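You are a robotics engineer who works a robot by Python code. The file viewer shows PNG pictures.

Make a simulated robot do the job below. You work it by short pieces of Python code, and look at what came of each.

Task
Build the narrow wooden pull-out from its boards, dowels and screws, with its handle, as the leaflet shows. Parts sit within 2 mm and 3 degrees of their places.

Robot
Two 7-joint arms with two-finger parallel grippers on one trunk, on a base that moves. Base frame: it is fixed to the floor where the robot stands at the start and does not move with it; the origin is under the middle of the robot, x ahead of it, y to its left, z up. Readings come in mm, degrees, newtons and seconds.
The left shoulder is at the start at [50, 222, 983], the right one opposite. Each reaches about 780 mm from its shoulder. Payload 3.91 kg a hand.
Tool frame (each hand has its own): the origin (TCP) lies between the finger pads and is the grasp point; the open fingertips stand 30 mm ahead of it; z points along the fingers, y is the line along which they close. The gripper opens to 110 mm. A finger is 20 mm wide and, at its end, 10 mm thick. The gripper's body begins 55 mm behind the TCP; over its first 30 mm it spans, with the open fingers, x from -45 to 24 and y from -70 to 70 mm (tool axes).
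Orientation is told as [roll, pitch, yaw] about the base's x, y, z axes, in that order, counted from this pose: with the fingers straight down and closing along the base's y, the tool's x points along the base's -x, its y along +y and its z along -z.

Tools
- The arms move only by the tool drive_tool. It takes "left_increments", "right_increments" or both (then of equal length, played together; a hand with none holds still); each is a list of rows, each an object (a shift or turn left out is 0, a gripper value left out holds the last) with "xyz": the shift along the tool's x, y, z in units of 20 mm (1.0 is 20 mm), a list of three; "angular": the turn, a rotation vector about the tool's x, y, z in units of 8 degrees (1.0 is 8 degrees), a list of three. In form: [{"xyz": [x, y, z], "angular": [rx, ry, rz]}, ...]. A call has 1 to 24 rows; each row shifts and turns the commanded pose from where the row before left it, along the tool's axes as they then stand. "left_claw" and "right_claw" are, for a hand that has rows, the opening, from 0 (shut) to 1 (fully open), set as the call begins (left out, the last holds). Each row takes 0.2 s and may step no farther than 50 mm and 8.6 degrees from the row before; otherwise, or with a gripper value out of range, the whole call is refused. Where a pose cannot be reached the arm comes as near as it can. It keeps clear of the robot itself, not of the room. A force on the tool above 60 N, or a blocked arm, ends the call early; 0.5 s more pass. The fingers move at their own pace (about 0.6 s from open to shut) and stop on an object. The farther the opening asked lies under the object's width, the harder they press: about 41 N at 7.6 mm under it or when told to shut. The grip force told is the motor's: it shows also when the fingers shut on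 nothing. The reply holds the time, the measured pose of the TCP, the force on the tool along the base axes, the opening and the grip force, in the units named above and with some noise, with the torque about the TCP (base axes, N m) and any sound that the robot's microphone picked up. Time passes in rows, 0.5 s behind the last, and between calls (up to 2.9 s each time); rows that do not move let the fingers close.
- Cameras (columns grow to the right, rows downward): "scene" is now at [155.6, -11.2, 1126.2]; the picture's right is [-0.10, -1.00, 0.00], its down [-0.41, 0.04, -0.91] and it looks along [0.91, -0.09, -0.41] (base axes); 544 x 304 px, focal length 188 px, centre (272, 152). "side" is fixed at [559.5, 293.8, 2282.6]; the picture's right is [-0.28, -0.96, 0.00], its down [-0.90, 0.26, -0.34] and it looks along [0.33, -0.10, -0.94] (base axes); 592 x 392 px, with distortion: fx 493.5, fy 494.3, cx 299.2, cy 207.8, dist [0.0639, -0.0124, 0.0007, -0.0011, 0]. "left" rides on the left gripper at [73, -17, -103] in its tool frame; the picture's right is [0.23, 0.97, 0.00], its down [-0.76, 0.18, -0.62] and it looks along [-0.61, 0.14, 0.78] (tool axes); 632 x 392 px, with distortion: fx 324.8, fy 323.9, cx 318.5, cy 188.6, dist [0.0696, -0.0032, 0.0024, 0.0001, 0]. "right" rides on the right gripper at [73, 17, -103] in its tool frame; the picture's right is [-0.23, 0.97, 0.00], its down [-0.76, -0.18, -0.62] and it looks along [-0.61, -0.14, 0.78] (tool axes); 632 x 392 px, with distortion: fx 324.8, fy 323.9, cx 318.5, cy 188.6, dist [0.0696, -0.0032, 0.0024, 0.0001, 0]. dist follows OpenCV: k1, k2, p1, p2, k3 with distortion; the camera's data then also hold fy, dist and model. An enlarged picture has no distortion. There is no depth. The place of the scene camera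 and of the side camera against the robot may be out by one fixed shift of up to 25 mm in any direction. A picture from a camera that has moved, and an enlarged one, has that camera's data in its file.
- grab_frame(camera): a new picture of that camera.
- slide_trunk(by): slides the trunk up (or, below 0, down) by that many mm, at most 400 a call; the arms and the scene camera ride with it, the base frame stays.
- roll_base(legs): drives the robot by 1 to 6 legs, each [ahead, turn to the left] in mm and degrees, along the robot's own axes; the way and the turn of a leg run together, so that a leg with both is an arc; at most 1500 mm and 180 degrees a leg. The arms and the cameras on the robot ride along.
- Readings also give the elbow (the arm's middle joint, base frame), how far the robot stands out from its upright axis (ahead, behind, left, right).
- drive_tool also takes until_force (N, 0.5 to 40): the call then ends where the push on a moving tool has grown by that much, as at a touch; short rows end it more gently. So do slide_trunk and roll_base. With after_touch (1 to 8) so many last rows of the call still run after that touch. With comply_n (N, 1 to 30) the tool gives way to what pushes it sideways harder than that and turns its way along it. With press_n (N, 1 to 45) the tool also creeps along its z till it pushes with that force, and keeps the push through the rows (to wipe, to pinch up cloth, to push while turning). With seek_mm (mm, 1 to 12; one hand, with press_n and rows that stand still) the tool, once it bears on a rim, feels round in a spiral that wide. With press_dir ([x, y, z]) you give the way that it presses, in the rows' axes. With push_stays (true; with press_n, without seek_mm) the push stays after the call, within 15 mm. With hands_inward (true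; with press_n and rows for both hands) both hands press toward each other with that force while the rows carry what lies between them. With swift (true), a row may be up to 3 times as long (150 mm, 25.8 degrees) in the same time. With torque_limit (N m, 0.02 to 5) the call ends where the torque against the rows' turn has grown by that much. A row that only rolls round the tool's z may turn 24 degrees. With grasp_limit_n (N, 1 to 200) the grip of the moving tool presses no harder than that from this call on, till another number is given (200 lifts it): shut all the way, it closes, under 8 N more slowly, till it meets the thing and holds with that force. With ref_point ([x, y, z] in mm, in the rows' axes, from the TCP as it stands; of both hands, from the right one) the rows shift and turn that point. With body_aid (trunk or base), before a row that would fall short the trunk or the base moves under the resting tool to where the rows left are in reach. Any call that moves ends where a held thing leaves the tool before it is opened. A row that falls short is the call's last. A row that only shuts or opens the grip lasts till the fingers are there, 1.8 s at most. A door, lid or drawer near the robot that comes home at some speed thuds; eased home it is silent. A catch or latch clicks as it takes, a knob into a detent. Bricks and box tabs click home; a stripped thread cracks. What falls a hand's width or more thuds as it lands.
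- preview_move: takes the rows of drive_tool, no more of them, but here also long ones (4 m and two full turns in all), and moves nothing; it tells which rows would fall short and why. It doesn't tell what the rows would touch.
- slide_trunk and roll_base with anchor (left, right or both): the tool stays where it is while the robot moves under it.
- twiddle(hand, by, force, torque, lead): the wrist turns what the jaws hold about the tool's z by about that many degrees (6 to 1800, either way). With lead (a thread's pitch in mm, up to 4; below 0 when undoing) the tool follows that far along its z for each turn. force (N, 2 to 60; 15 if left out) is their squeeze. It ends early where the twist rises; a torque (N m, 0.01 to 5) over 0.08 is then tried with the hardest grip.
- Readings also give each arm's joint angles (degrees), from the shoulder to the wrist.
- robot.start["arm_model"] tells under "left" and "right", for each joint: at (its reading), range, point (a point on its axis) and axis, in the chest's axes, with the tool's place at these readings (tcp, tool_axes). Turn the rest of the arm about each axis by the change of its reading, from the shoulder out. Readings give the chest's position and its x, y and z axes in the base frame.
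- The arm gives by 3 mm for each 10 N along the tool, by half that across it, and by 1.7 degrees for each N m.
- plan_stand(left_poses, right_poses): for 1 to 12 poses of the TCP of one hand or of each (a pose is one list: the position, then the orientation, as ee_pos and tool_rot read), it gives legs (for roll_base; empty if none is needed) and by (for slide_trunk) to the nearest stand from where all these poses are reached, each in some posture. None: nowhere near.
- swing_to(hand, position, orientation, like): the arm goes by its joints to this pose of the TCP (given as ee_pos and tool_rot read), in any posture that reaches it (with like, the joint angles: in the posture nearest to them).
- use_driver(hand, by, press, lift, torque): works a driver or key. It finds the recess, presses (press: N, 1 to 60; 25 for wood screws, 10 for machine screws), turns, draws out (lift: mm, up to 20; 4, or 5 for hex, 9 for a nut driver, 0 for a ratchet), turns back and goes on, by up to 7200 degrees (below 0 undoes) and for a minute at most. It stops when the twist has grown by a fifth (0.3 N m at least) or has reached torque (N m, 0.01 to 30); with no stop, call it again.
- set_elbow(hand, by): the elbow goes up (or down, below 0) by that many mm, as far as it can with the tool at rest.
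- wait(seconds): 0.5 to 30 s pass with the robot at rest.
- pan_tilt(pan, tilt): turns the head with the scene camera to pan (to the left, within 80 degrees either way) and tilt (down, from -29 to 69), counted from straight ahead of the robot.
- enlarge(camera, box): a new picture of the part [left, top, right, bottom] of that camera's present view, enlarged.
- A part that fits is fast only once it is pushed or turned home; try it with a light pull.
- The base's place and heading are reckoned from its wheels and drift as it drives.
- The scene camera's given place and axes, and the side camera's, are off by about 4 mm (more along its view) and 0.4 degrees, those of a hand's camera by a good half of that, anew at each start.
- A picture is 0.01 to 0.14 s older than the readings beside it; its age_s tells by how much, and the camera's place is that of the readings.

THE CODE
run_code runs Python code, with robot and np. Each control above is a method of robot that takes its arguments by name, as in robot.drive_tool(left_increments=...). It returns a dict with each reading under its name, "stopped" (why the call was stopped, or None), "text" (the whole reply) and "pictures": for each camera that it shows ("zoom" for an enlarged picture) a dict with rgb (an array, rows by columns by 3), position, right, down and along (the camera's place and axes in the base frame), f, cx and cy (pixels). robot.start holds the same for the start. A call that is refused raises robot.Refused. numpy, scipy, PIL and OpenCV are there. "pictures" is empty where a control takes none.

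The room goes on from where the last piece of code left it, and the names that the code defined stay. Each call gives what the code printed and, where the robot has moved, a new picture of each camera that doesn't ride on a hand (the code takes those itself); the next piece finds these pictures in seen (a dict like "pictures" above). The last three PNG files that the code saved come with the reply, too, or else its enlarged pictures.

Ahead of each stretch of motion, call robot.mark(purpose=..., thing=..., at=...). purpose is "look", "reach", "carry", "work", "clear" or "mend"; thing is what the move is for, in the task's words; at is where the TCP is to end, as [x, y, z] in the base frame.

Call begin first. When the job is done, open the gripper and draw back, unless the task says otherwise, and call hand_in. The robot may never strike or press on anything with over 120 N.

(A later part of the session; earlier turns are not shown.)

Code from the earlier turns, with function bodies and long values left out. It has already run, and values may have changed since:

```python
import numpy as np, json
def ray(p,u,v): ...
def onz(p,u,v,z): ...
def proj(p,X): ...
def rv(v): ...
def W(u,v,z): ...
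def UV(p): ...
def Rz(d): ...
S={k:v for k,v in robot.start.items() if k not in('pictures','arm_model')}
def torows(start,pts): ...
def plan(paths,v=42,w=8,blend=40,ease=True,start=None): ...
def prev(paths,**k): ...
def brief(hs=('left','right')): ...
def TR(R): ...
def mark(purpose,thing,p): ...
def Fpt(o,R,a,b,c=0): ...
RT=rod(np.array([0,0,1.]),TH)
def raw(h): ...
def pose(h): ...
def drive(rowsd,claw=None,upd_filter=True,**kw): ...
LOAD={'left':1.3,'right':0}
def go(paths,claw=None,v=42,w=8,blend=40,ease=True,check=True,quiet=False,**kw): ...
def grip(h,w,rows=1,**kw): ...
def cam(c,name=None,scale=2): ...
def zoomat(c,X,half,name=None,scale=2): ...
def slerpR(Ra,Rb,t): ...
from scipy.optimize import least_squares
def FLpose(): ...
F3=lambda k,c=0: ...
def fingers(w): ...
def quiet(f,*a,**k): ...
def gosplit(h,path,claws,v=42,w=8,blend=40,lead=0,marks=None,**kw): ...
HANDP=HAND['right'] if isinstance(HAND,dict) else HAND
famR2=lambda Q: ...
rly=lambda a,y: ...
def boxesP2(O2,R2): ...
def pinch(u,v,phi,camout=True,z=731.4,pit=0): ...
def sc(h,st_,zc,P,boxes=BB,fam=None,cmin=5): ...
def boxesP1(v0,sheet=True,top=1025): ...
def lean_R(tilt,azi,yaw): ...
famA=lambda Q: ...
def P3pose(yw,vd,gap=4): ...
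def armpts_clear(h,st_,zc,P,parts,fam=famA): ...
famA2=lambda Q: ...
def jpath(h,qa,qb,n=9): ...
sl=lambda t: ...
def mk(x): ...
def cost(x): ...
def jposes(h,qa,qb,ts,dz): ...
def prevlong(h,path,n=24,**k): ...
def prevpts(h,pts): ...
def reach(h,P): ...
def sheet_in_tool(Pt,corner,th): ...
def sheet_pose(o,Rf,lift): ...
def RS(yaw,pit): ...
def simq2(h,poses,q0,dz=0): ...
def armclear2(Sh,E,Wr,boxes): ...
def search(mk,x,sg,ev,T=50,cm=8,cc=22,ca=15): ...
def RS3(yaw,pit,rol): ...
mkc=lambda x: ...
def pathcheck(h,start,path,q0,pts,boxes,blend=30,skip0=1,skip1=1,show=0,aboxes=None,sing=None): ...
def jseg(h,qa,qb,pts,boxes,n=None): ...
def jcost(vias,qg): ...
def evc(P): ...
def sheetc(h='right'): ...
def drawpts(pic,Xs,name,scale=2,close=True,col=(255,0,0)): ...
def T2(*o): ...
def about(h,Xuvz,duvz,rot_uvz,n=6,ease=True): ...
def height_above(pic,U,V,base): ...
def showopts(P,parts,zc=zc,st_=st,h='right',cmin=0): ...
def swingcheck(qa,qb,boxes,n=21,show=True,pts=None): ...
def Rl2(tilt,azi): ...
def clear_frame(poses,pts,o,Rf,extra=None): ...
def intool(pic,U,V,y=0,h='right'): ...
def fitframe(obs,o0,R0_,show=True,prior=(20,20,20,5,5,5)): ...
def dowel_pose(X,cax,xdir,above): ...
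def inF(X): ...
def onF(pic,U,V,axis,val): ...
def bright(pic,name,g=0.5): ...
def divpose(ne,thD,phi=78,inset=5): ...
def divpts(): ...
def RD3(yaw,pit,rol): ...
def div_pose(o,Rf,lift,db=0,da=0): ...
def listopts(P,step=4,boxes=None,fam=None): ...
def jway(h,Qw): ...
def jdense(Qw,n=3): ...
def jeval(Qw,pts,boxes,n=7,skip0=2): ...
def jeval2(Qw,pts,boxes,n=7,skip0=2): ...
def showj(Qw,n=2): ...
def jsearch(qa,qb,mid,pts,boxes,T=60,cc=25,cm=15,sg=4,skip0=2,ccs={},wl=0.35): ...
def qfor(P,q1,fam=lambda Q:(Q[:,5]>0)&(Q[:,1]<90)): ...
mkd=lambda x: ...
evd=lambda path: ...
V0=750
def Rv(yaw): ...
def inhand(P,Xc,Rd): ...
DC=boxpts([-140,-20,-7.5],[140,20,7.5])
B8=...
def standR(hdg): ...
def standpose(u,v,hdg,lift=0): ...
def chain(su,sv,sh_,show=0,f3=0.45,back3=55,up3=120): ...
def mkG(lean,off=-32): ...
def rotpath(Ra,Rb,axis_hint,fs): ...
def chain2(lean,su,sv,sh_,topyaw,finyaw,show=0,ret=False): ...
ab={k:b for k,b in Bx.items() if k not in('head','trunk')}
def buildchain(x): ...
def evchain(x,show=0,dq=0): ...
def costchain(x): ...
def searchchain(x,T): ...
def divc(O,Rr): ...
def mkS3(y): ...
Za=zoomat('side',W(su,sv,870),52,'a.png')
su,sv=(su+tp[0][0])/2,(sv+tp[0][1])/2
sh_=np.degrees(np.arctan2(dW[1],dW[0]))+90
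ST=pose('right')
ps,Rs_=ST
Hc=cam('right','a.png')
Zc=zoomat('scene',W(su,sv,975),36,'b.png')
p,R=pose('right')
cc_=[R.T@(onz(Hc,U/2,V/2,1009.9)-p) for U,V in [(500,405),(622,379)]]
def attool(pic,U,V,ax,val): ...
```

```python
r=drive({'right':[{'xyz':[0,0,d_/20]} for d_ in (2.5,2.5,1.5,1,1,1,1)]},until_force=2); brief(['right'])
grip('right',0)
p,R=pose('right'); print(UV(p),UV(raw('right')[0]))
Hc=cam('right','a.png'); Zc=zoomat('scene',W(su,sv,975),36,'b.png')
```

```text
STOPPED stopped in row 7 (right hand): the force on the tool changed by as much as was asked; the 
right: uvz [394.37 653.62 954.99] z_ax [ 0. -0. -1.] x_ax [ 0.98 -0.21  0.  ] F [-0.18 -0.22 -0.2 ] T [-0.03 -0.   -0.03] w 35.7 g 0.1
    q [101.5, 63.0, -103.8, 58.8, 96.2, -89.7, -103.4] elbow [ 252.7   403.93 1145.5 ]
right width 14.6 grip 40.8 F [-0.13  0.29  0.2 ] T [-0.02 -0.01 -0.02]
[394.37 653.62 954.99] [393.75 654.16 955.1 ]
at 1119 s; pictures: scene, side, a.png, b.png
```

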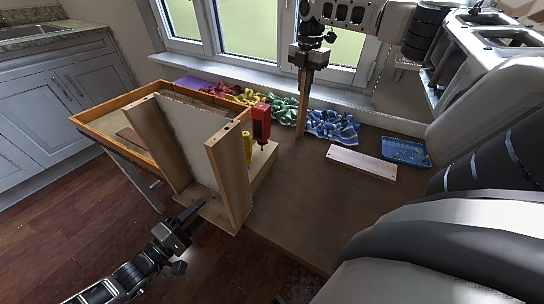

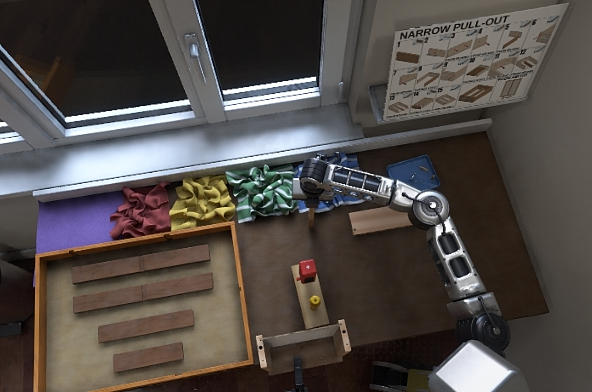

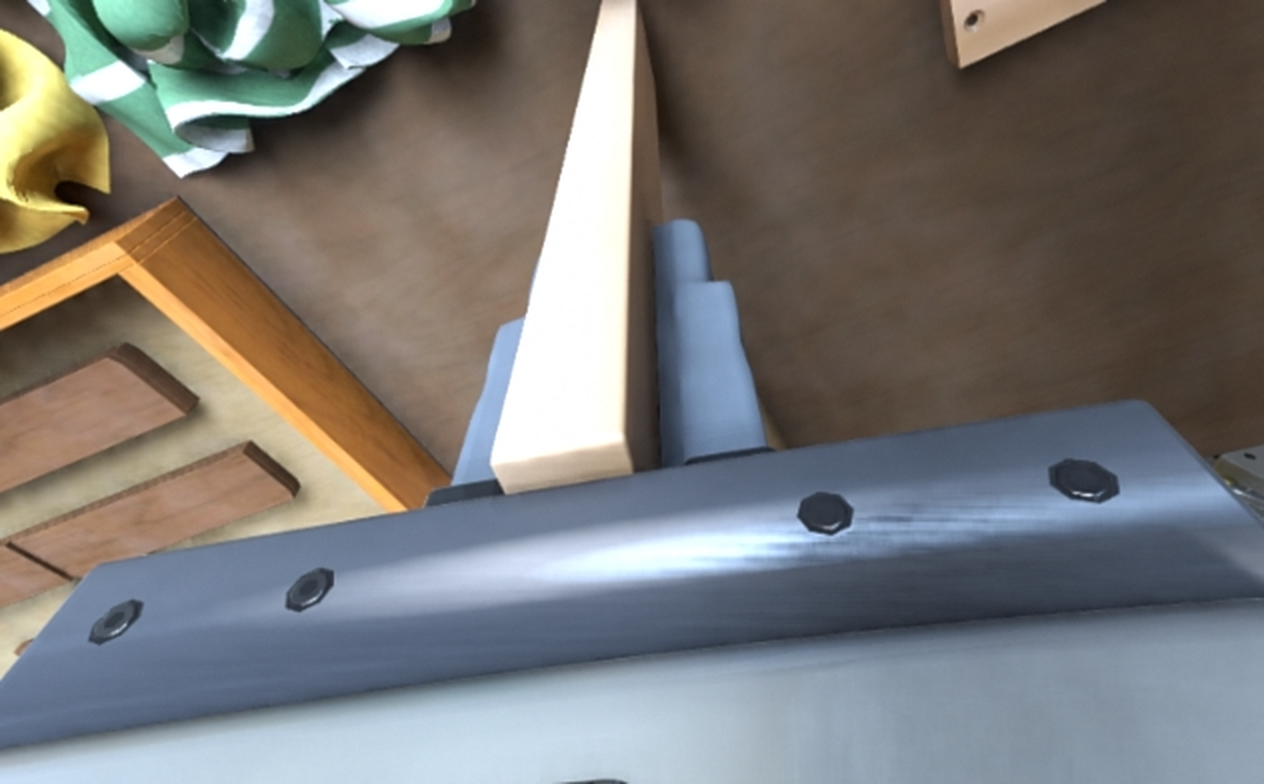

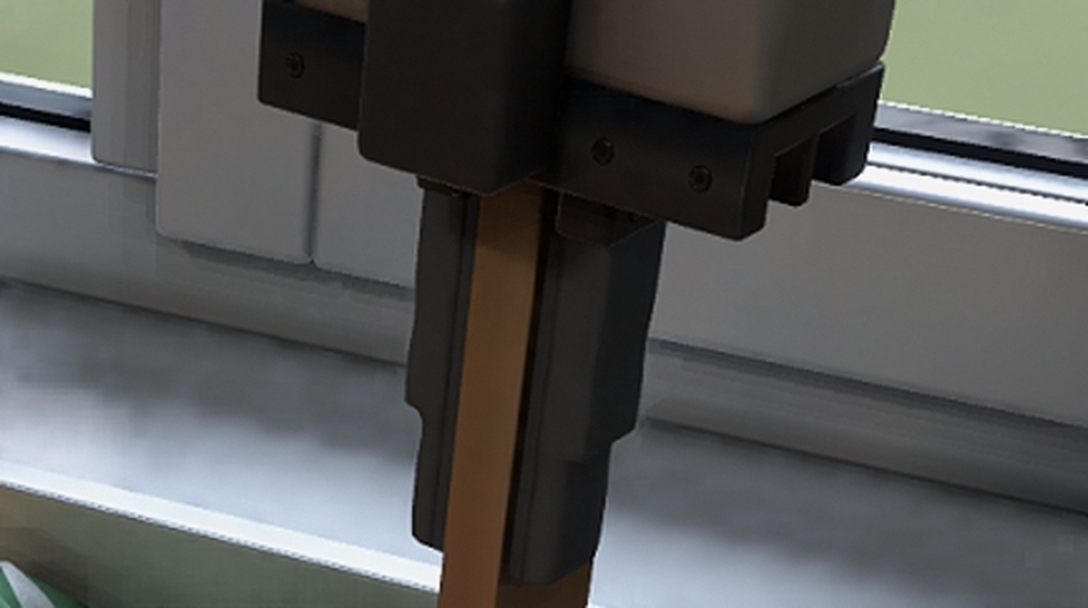

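```python
p,R=pose('right'); T2_=(p,R)
D2O=np.array([7.7,0,85.]); D2R=R.T@standR(sh_); print(D2R.round(3))
o_,R_=FLpose()
Z1=zoomat('side',W(15,V0,880),58,'a.png'); Z2=zoomat('scene',Fpt(o_,R_,10,45,10),36); bright(Z2,'b.png',0.7); Lc=zoomat('left',Fpt(o_,R_,0,54,22),70); bright(Lc,'c.png',0.7)
```

```text
[[-0.  1. -0.]
 [-0.  0.  1.]
 [ 1.  0.  0.]]
at 1121 s; pictures: a.png, b.png, c.png
```

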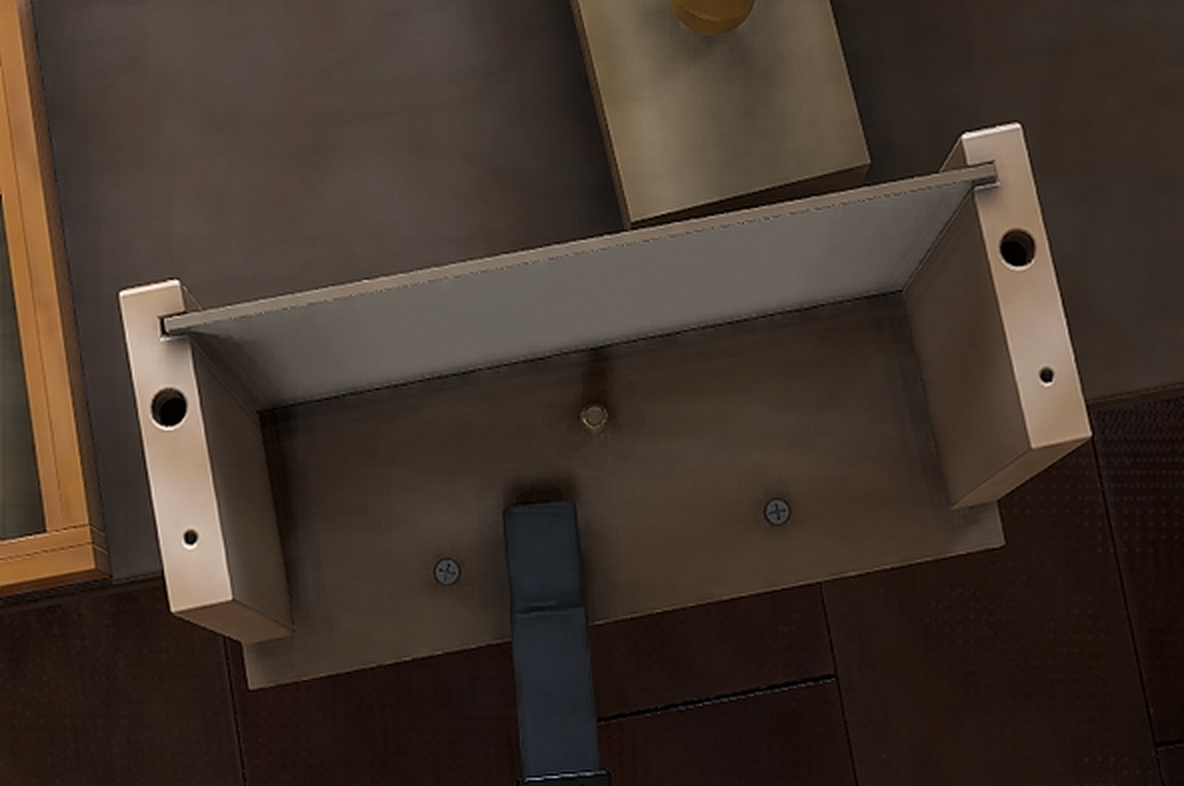

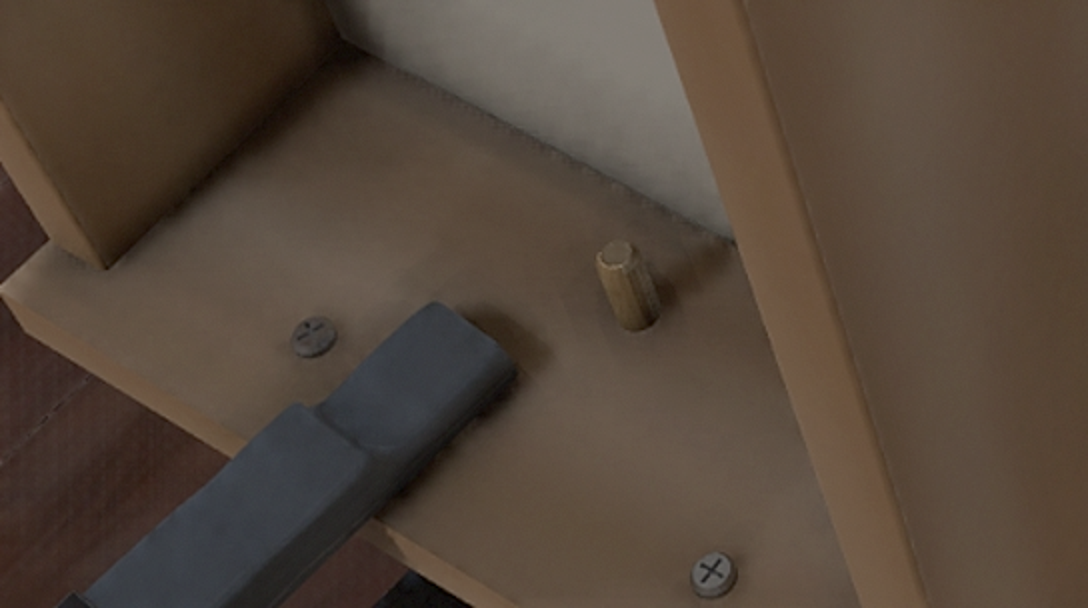

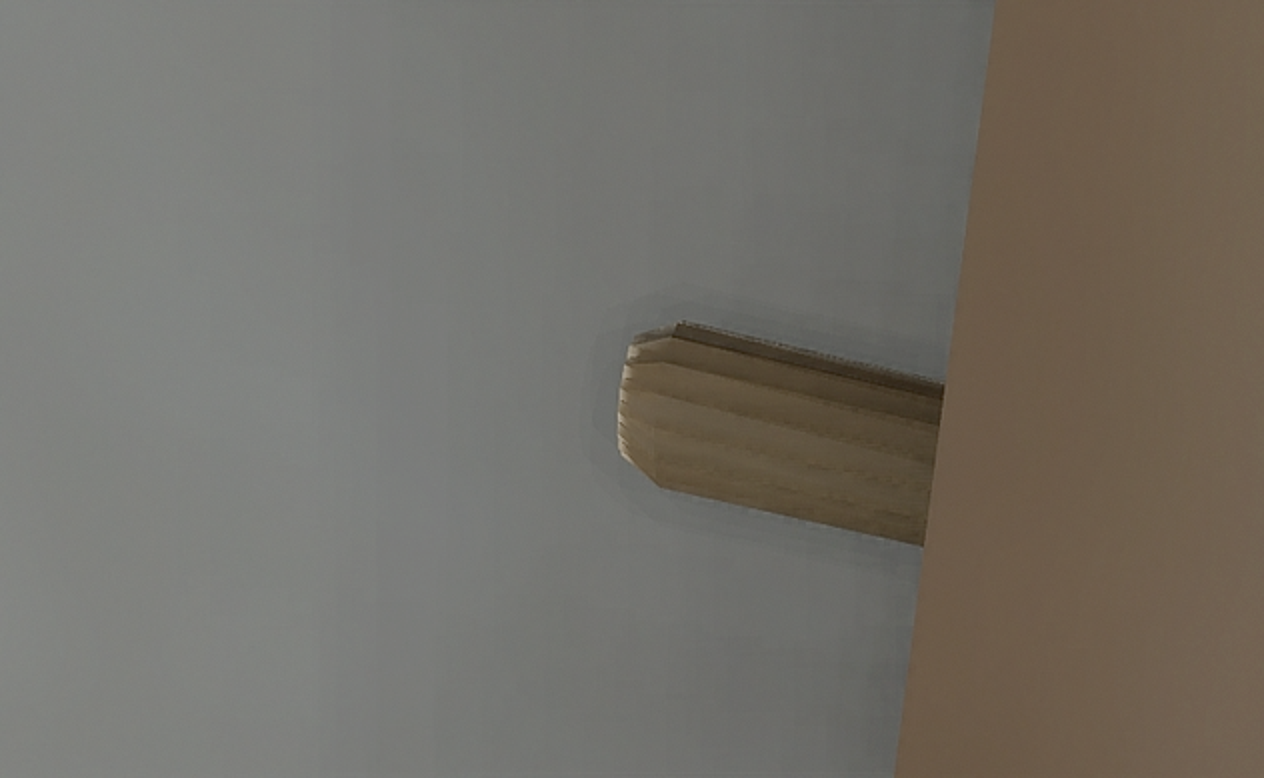

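```python
oF,RF=fitframe([(Z1,594,416.5,F3('mid',20)),(Z1,447,571.5,F3('hL',2)),(Z1,777,511.5,F3('hR',2)),(Z1,250,689,F3('TL')),(Z1,1004,544,F3('TR')),(Z1,169,407.5,F3('dL',280)),(Z1,1017,248,F3('dR',280)),(Z1,190.5,537.5,F3('sL',280)),(Z1,1046.5,375,F3('sR',280)),
 (Z2,617,253,F3('mid',20)),(Z2,312,333,F3('hL',2)),(Z2,712,571,F3('hR',2))],o_,R_)
yawF=np.degrees(np.arctan2((RT.T@RF)[1,0],(RT.T@RF)[0,0])); RF=TR(Rz(yawF)); oF=np.r_[oF[:2],744.9]
LcD=Lc; Z2D=Z2
def div_pose(lift,db=0,da=0):
    Rs=RF@np.c_[[0,0,-1.],[1,0,0],[0,-1,0]]; Rt=Rs@D2R.T; return Fpt(oF,RF,da,54.35+db,140+lift)-Rt@D2O,Rt
Dn=div_pose(31,-7); print(UV(Dn[0]),(RT.T@Dn[1]).round(2))
p,R=pose('right'); zf=955.
S4=[(p+[0,0,45],R),(W(310,610,1015),slerpR(R,Dn[1],0.3)),(W(100,600,1025),slerpR(R,Dn[1],0.7)),(W(-80,V0-152,1045),Dn[1]),(W(-80,V0-40,1045),Dn[1]),(Dn[0]+RF@np.array([-28,-4,12]),Dn[1]),Dn]
B9=dict(B8); B9['finger']=([-120,V0+8,740],[-2,V0+35,765]); B9['lhand']=([-260,V0-55,650],[-85,V0+50,785])
m=pathcheck('right',(p,R),S4,S['right_joint angles'],np.r_[D2O+DC@D2R.T,HANDP,fingers(15)],B9,show=8,skip0=2,skip1=0,aboxes=ab)
print(prev({'right':S4+[div_pose(-14)]})['text'][:200]); print(len(plan({'right':S4},v=40,w=7,blend=30)['right']))
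```

```text
origin [-37.9 748.  746.3] yaw 0.46 c axis [-0.  0.  1.] res [[-0.3, 0.4], [0.4, 0.4], [0.4, -0.4], [-1.2, 0.2], [0.1, 0.4], [-0.1, -0.2], [0.7, -0.2], [-0.5, 0.1], [0.0, 0.2], [-0.5, -0.3], [0.3, 0.6], [1.3, -0.4]]
[   1.72  748.33 1000.9 ] [[ 1.    0.01  0.  ]
 [ 0.01 -1.   -0.  ]
 [ 0.    0.   -1.  ]]
   [394. 654. 977.] [ 104.   63. -103.   59.   96.  -93. -103.] E [ 252.  403. 1151.] 22
   [ 310.  613. 1014.] [ 112.   76. -101.   89.   95. -100.  -88.] E [ 256.  335. 1150.] 15
   [ 223.  606. 1019.] [ 114.   77. -100.  108.   99. -101.  -73.] E [ 255.  325. 1149.] 14
   [ 115.  601. 1024.] [116.  71. -98. 125. 106. -99. -53.] E [ 255.  353. 1165.] 16
   [  28.  599. 1033.] [117.  59. -95. 132. 113. -94. -36.] E [ 243.  409. 1195.] 12
   [ -76.  610. 1045.] [119.  37. -92. 130. 118. -87. -20.] E [ 190.  499. 1239.] 14
   [ -78.  697. 1044.] [115.  29. -95. 111. 113. -89. -30.] E [ 164.  539. 1232.] 26
   [   2.  748. 1001.] [ 109.   34. -100.  101.  105.  -88.  -46.] E [ 188.  528. 1197.] 27
{'table': 46, 'block': 34, 'head': 32, 'sL': 48, 'sR': 17, 'lhand': 27, 'finger': 11} arm 122 margin 11 n 33
every row is in reach
20
at 1123 s; pictures: scene, side
```

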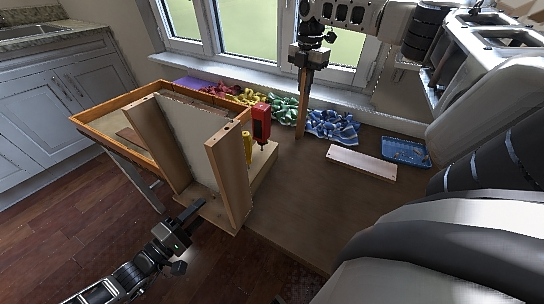

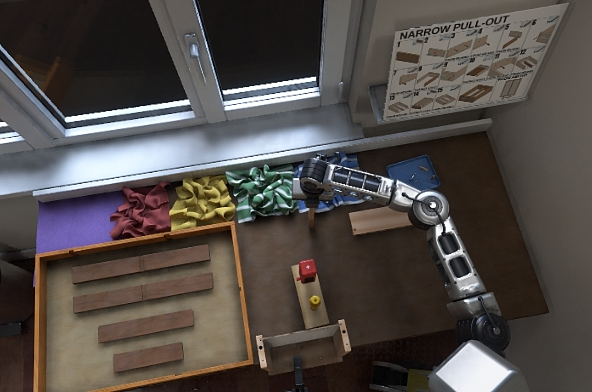

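```python
S4[3]=(W(-90,V0-156,1045),Dn[1]); S4[2]=(W(100,595,1025),S4[2][1]); S4[4]=(W(-84,V0-40,1045),Dn[1])
m=pathcheck('right',(p,R),S4,S['right_joint angles'],np.r_[D2O+DC@D2R.T,HANDP,fingers(15)],B9,show=1,skip0=2,skip1=0,aboxes=ab)
print(len(plan({'right':S4},v=35,w=7,blend=30)['right']))
mark('carry','divider',div_pose(0)[0]); LOAD['right']=1.1
r=go({'right':S4},v=35,w=7,blend=30)
Z2=zoomat('scene',Fpt(oF,RF,0,50,25),24); bright(Z2,'a.png',0.7); Lc=zoomat('left',Fpt(oF,RF,0,54,22),70); bright(Lc,'b.png',0.7); Z3=zoomat('scene',Fpt(oF,RF,0,54,280),50,'c.png')
```

```text
[394. 654. 977.] [ 104.   63. -103.   59.   96.  -93. -103.] E [ 252.  403. 1151.] 22
{'table': 46, 'block': 34, 'head': 22, 'sL': 48, 'sR': 21, 'lhand': 26, 'finger': 11} arm 122 margin 10 n 34
23
right: uvz [   0.23  749.84 1000.42] z_ax [ 0. -0. -1.] x_ax [1.   0.01 0.  ] F [-0.23  0.28 -1.4 ] T [-0.01 -0.03 -0.01] w 14.5 g 40.7
    q [108.4, 33.8, -100.2, 100.4, 105.1, -87.7, -46.3] elbow [ 187.07  530.76 1197.5 ]
at 1129 s; pictures: scene, side, a.png, b.png, c.png
```

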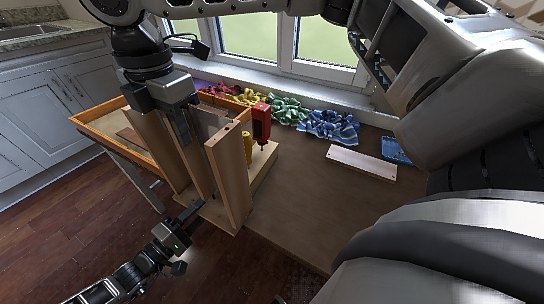

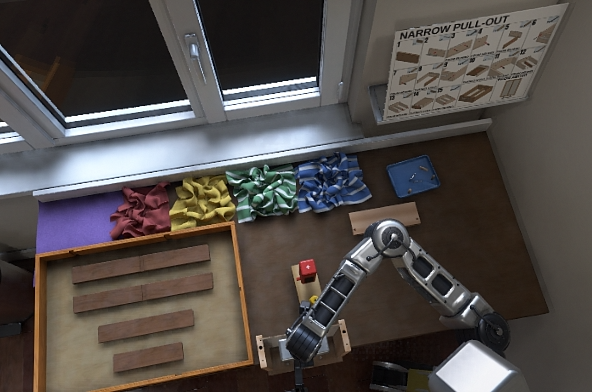

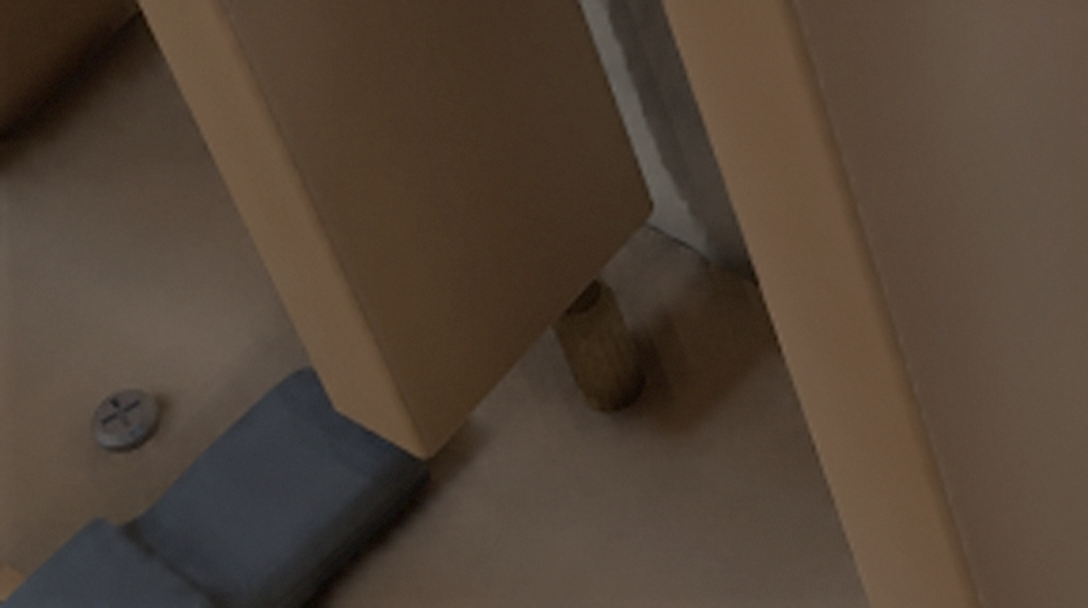

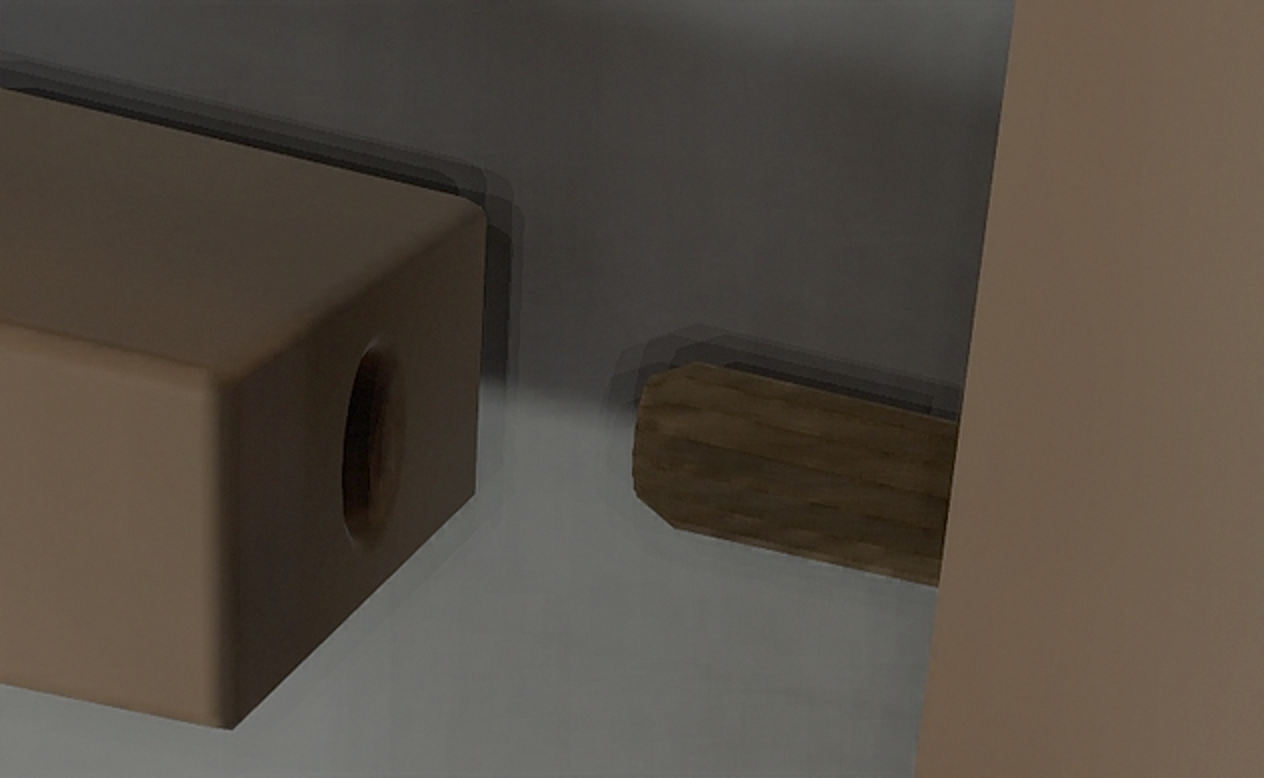

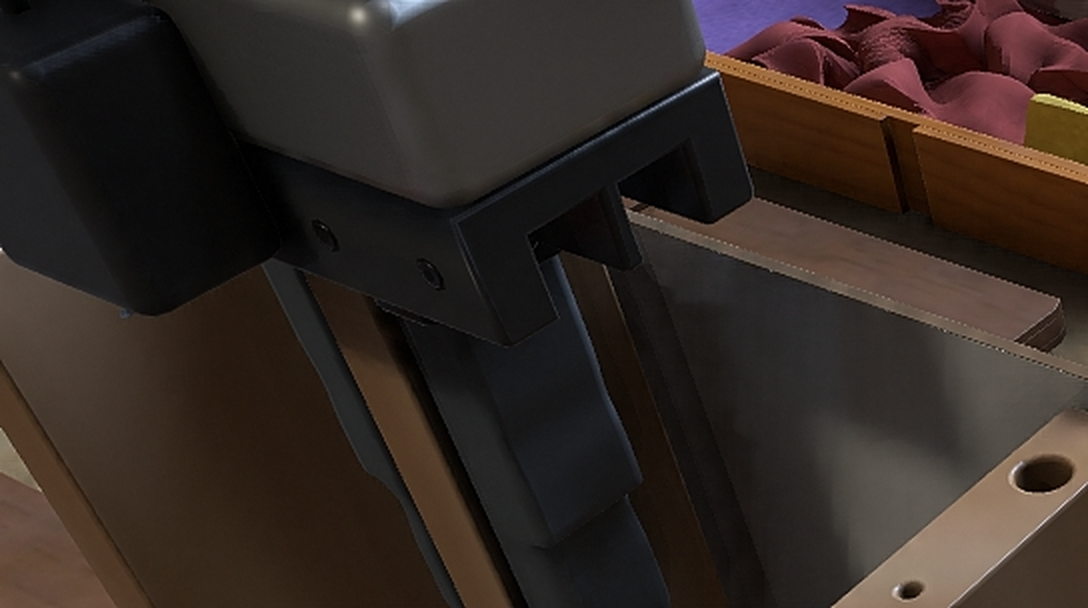

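```python
def camfix(pic,U,V,X,ref=None):
    "shift the camera sideways so that the frame point X shows at U,V (in ref, another zoom of the same camera, if given)"
    o,d=ray(ref or pic,U/2,V/2); Xw=Fpt(oF,RF,*X); off=o+d*((Xw-o)@d)/(d@d)-Xw; q=dict(pic); q['position']=np.array(pic['position'])-off; return q
def fitdiv(obs,x0,sig=(10,10,10,0.6,0.6,1.5)):
    "obs: (pic,U,V,(db,da,dc) from the foot's centre,sigma)"
    def res(x):
        e=[]
        for pic,U,V,d,sg in obs:
            Xw=oF+RF@(x[:3]+rv(x[3:])@np.array(d,float)); dist=(Xw-pic['position'])@pic['along']; e+=list((proj(pic,Xw)-[U/2,V/2])*dist/pic['f']/sg)
        return np.r_[e,(x-x0)/np.array(sig)]
    s=least_squares(res,np.array(x0,float)); C=np.linalg.inv(s.jac.T@s.jac)
    print('foot off (b,a), c',(s.x[:3]-[54.35,0,0]).round(2),'turn',s.x[3:].round(2),'sd',np.sqrt(np.diag(C)).round(2)); print([(s.fun[2*i:2*i+2]*obs[i][4]).round(1).tolist() for i in range(len(obs))]); return s.x
Lq=camfix(Lc,643,437.5,F3('mid',20)); Zq=camfix(Z2,617,253,F3('mid',20),Z2D)
p,R=pose('right'); print('model foot',inF(p+R@(D2O+D2R[:,0]*140))-[54.35,0,0],'axis',RF.T@R@D2R[:,0])
xd=fitdiv([(Lq,220,372,(-20,-7.5,0),0.3),(Lq,228,732,(-20,7.5,0),0.3),(Lq,488,202,(20,-7.5,0),0.3),(Lq,476,497,(20,7.5,0),0.3),(Lq,372,443,(0,0,0),0.2),
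  (Zq,333,406,(-20,7.5,0),0.3),(Zq,427,462,(-20,-7.5,0),0.3),(Zq,655,208,(20,-7.5,0),0.3)],[47,0,31,0,0,0])
```

```text
model foot [-8.58  1.13 30.53] axis [-0. -0. -1.]
foot off (b,a), c [-9.88  0.57 30.72] turn [-0.21  0.14 -0.4 ] sd [0.16 0.11 0.11 0.51 0.31 0.33]
[[0.1, 0.1], [-0.1, -0.0], [-0.1, 0.2], [-0.0, 0.1], [-0.2, 0.1], [-0.3, 0.2], [0.1, 0.2], [0.9, -0.1]]
at 1129 s; pictures: none, as the robot has not moved
```

```python
Hc=zoomat('right',Fpt(oF,RF,0,70,288),150,'a.png')
print('cam',inF(Hc['position']))
```

```text
cam [109.29 -17.82 357.89]
at 1132 s; pictures: a.png
```

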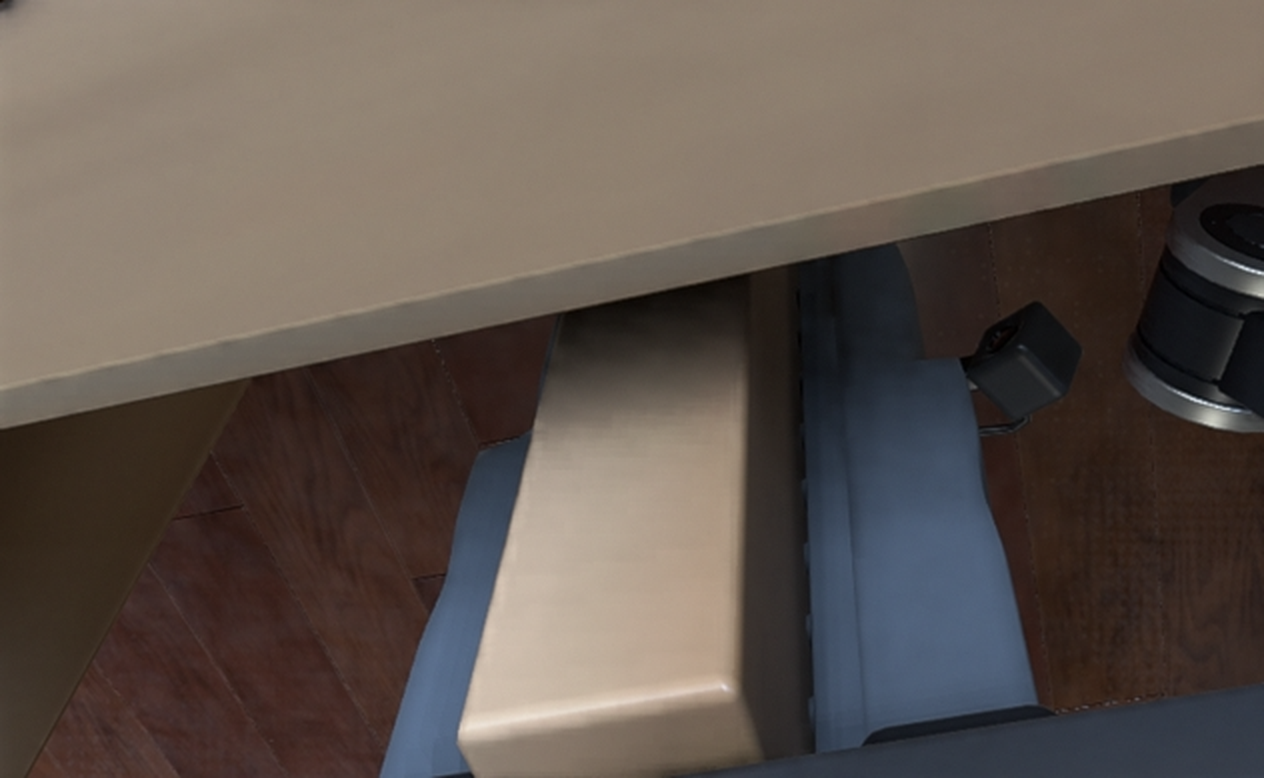

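```python
print('sheet',onF(Hc,0,428,2,285.4),onF(Hc,1264,164,2,285.4),onF(Hc,0,386,2,285.4),onF(Hc,1264,120,2,285.4))
print('divider',onF(Hc,458,732,2,310.5),onF(Hc,734,686,2,310.5))
```

```text
sheet [ 74.66  39.95 285.4 ] [ 74.21 -37.65 285.4 ] [ 77.4  38.2 285.4] [ 76.73 -37.67 285.4 ]
divider [ 65.66   8.04 310.5 ] [ 65.6   -5.95 310.5 ]
at 1132 s; pictures: none, as the robot has not moved
```

```python
def aboutF(h,Xbac,d,rot,fs):
    p,R=pose(h); X=oF+RF@np.array(Xbac,float); out=[]
    for f in fs:
        f1,f2=(f if isinstance(f,tuple) else (f,f)); M=rv(RF@np.array(rot,float)*f1); out.append((X+M@(p-X)+RF@(np.array(d,float)*[f1,f1,f2]),M@R))
    return torows((p,R),out)
r=drive({'right':aboutF('right',xd[:3],(9.3,-0.55,-7.5),(0,-0.37,0.2),(0.2,0.55,0.85,1))}); brief(['right'])
Z2=zoomat('scene',Fpt(oF,RF,0,50,25),24); bright(Z2,'a.png',0.7); Lc=zoomat('left',Fpt(oF,RF,0,54,22),70); bright(Lc,'b.png',0.7); Hc=zoomat('right',Fpt(oF,RF,0,70,288),150,'c.png')
```

```text
right: uvz [  9.38 748.66 993.42] z_ax [ 0. -0. -1.] x_ax [1.   0.01 0.  ] F [ 0.48  0.24 -0.9 ] T [0.05 0.01 0.03] w 14.5 g 41.0
    q [107.7, 35.3, -100.6, 100.8, 104.1, -87.4, -47.4] elbow [ 189.29  526.24 1195.  ]
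at 1136 s; pictures: scene, side, a.png, b.png, c.png
```

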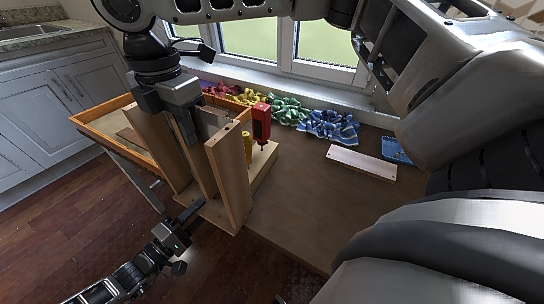

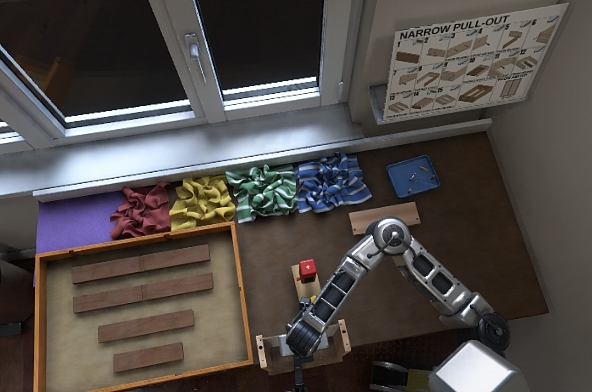

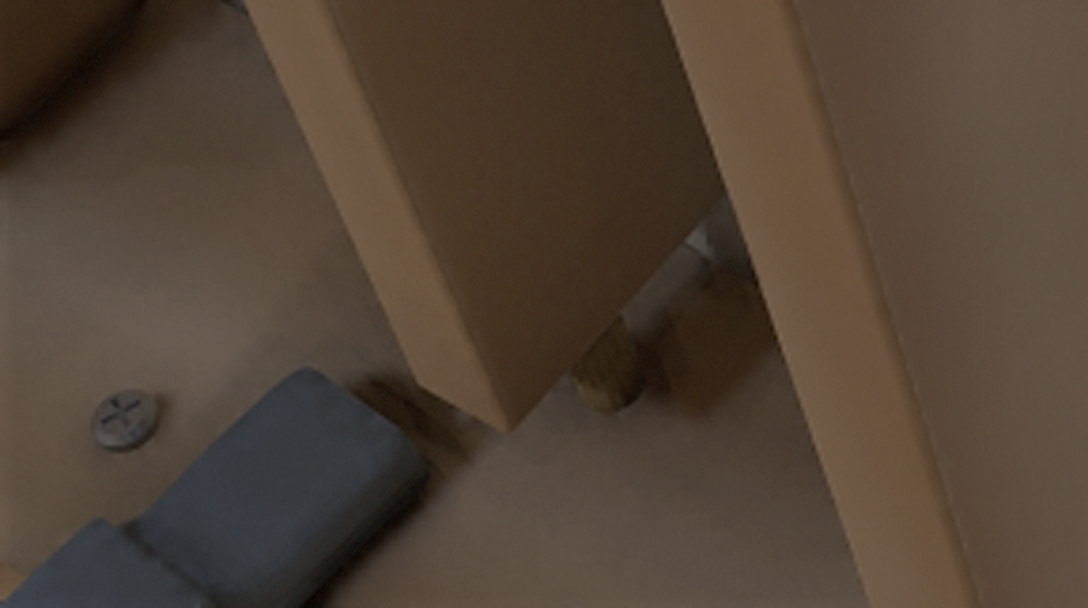

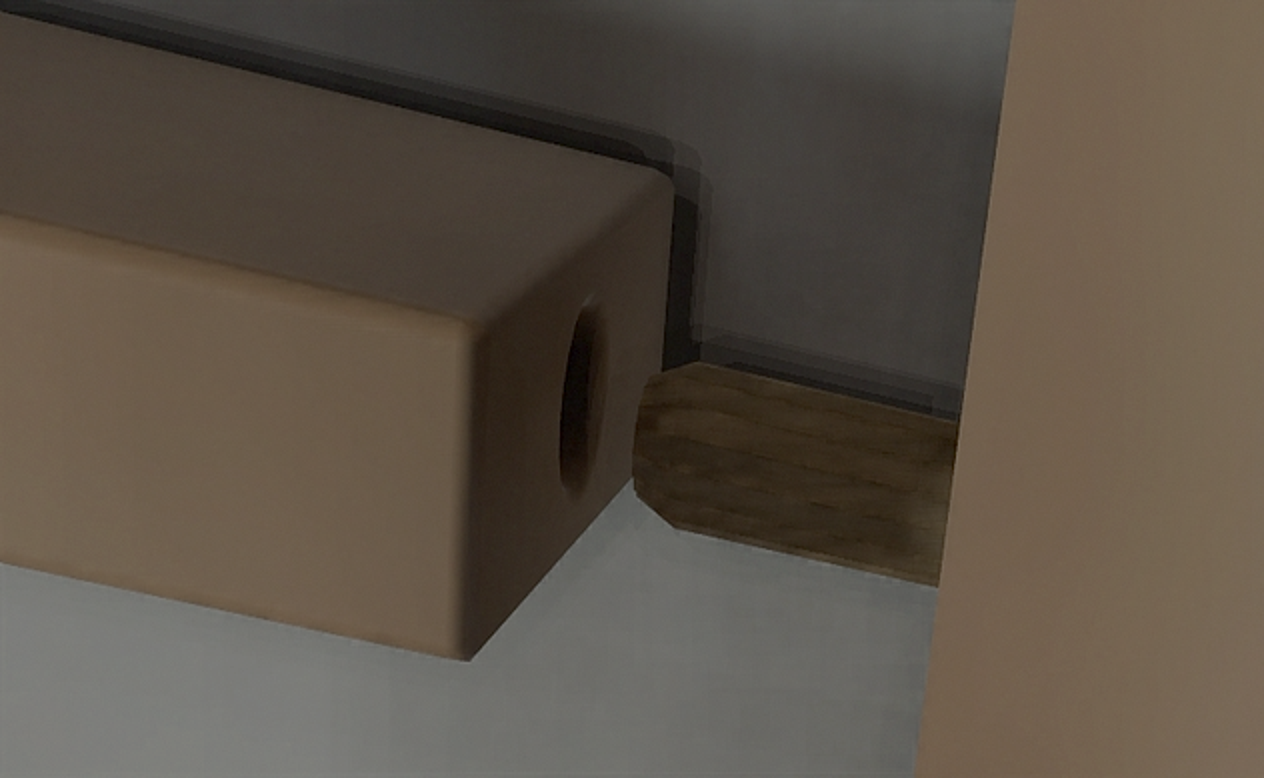

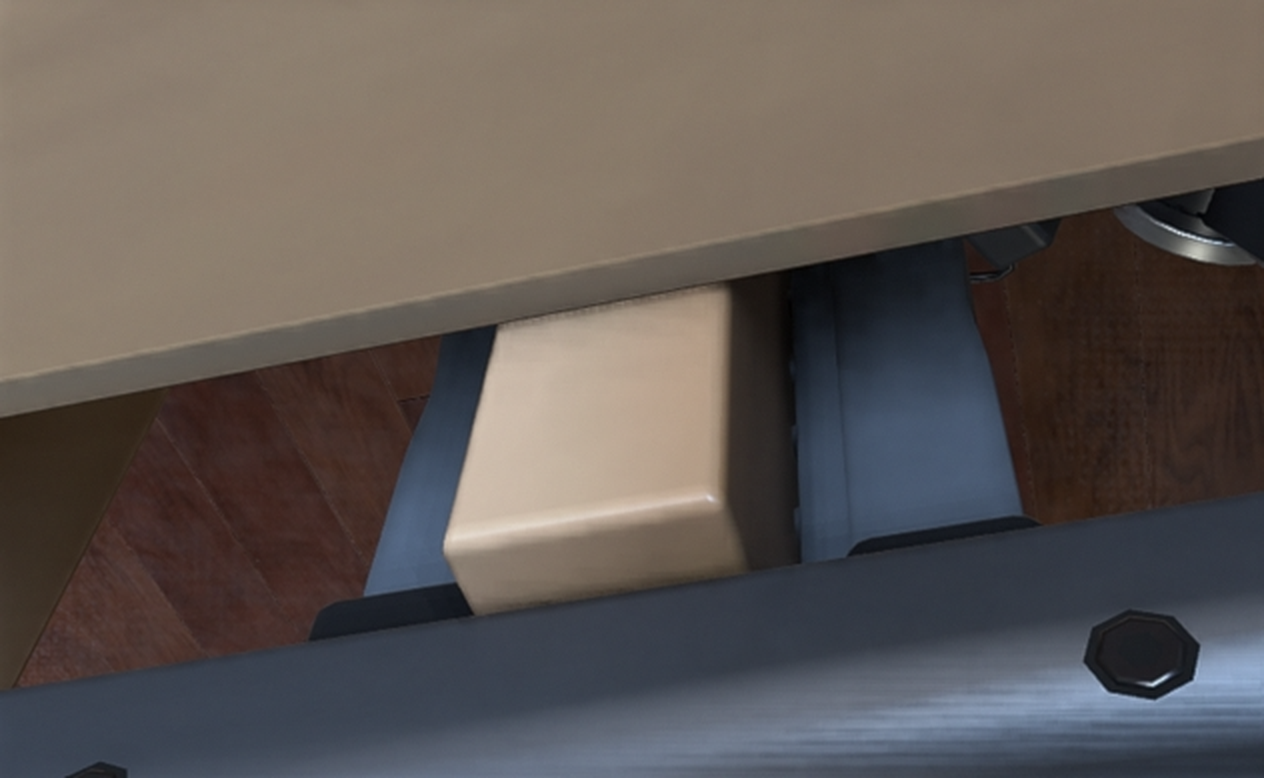

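```python
Lq=camfix(Lc,643,437.5,F3('mid',20)); Zq=camfix(Z2,617,253,F3('mid',20),Z2D)
p,R=pose('right'); print('model foot',inF(p+R@(D2O+D2R[:,0]*140))-[54.35,0,0],'axis',RF.T@R@D2R[:,0])
xd=fitdiv([(Lq,476,319,(-20,-7.5,0),0.3),(Lq,466,663,(-20,7.5,0),0.3),(Lq,674,173,(20,-7.5,0),0.3),(Lq,584,397,(0,0,0),0.2),
  (Zq,417,383,(-20,7.5,0),0.3),(Zq,508,434,(-20,-7.5,0),0.3)],[54,0,23,0,0,0])
cT=xd[2]+280
print('sheet',onF(Hc,0,417,2,285.4),onF(Hc,1264,178,2,285.4))
print('divider top',onF(Hc,442,545,2,cT),onF(Hc,719,496,2,cT))
brief()
```

```text
model foot [ 1.13 -0.2  23.54] axis [ 0. -0. -1.]
foot off (b,a), c [ 0.18 -1.18 23.28] turn [-0.31  0.32 -0.86] sd [0.2  0.13 0.13 0.54 0.38 0.42]
[[0.0, 0.4], [-0.0, 0.1], [0.1, -0.0], [-0.2, 0.0], [0.1, -0.1], [0.5, 0.3]]
sheet [ 74.88  39.93 285.4 ] [ 74.57 -37.7  285.4 ]
divider top [ 74.25   7.13 303.28] [ 74.38  -7.08 303.28]
left: uvz [-32.18 771.04 718.52] z_ax [ 1.   -0.09  0.01] x_ax [-0.09 -1.   -0.  ] F [ 0.71 -0.04  1.5 ] T [-0.04  0.12  0.  ] w 50.4 g 40.9
    q [49.0, 12.2, -108.9, 54.1, -136.2, -45.3, -74.0] elbow [-421.16  731.69  920.7 ]
right: uvz [  9.38 748.66 993.42] z_ax [ 0. -0. -1.] x_ax [1.   0.01 0.  ] F [ 0.48  0.24 -0.9 ] T [0.05 0.01 0.03] w 14.5 g 41.0
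    q [107.7, 35.3, -100.6, 100.8, 104.1, -87.4, -47.4] elbow [ 189.29  526.24 1195.  ]
at 1136 s; pictures: none, as the robot has not moved
```

```python
mark('work','divider',div_pose(0)[0])
r=drive({'right':aboutF('right',xd[:3],(-0.2,1.15,-10),(0.2,0,0),((0.6,0.08),(1,0.2),(1,0.35),(1,0.5),(1,0.66),(1,0.83),(1,1)))},until_force=12); brief()
Lc=zoomat('left',Fpt(oF,RF,0,54,22),70); bright(Lc,'b.png',0.7)
```

```text
left: uvz [-32.18 771.04 718.52] z_ax [ 1.   -0.09  0.01] x_ax [-0.09 -1.   -0.  ] F [-0.48 -0.24  2.  ] T [-0.02  0.21 -0.06] w 50.4 g 41.4
    q [49.1, 12.2, -109.0, 54.2, -136.2, -45.1, -74.0] elbow [-421.16  731.69  920.7 ]
right: uvz [  9.18 749.02 983.43] z_ax [ 0.  0. -1.] x_ax [1.   0.01 0.  ] F [-0.65 -0.56  3.5 ] T [-0.03  0.02 -0.02] w 14.5 g 40.8
    q [106.9, 35.5, -100.9, 101.4, 103.0, -86.5, -47.2] elbow [ 192.62  527.14 1188.2 ]
at 1138 s; pictures: scene, side, b.png
```

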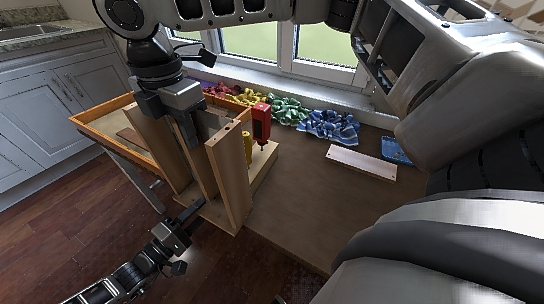

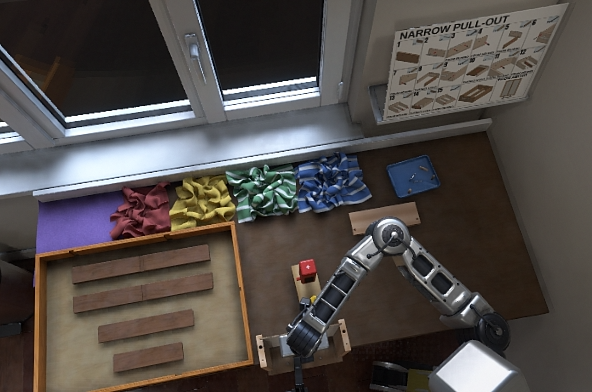

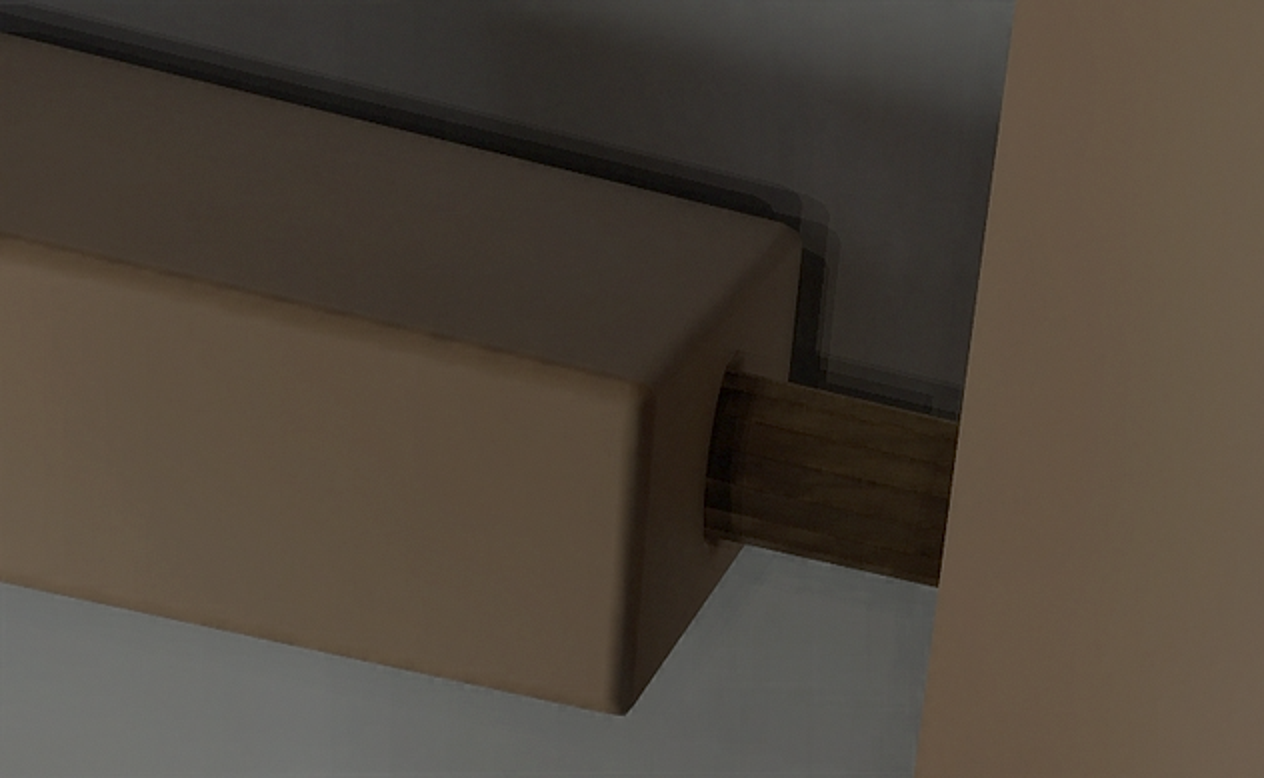

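```python
p,R=pose('right')
r=drive({'right':torows((p,R),[(p+[0,0,-2.25*k],R) for k in range(1,13)])},until_force=40); brief()
print(UV(raw('right')[0]))
Z2=zoomat('scene',Fpt(oF,RF,0,45,10),22); bright(Z2,'a.png',0.6); Z3=zoomat('scene',Fpt(oF,RF,0,60,280),40,'c.png')
```

```text
left: uvz [-32.18 771.04 718.52] z_ax [ 1.   -0.09  0.01] x_ax [-0.09 -1.   -0.  ] F [ 2.27  3.82 -2.3 ] T [-0.1   0.18 -0.06] w 50.4 g 41.0
    q [49.1, 12.0, -109.1, 53.7, -136.2, -45.3, -73.7] elbow [-418.52  730.22  922.1 ]
right: uvz [  9.18 749.02 956.43] z_ax [ 0.  0. -1.] x_ax [1.   0.01 0.  ] F [ 1.01 -2.32 33.2 ] T [-0.59 -0.08 -0.01] w 14.5 g 41.1
    q [105.1, 35.0, -101.2, 101.2, 101.5, -85.7, -46.9] elbow [ 192.13  530.41 1181.  ]
[  8.71 749.06 974.2 ]
at 1143 s; pictures: scene, side, a.png, c.png
```

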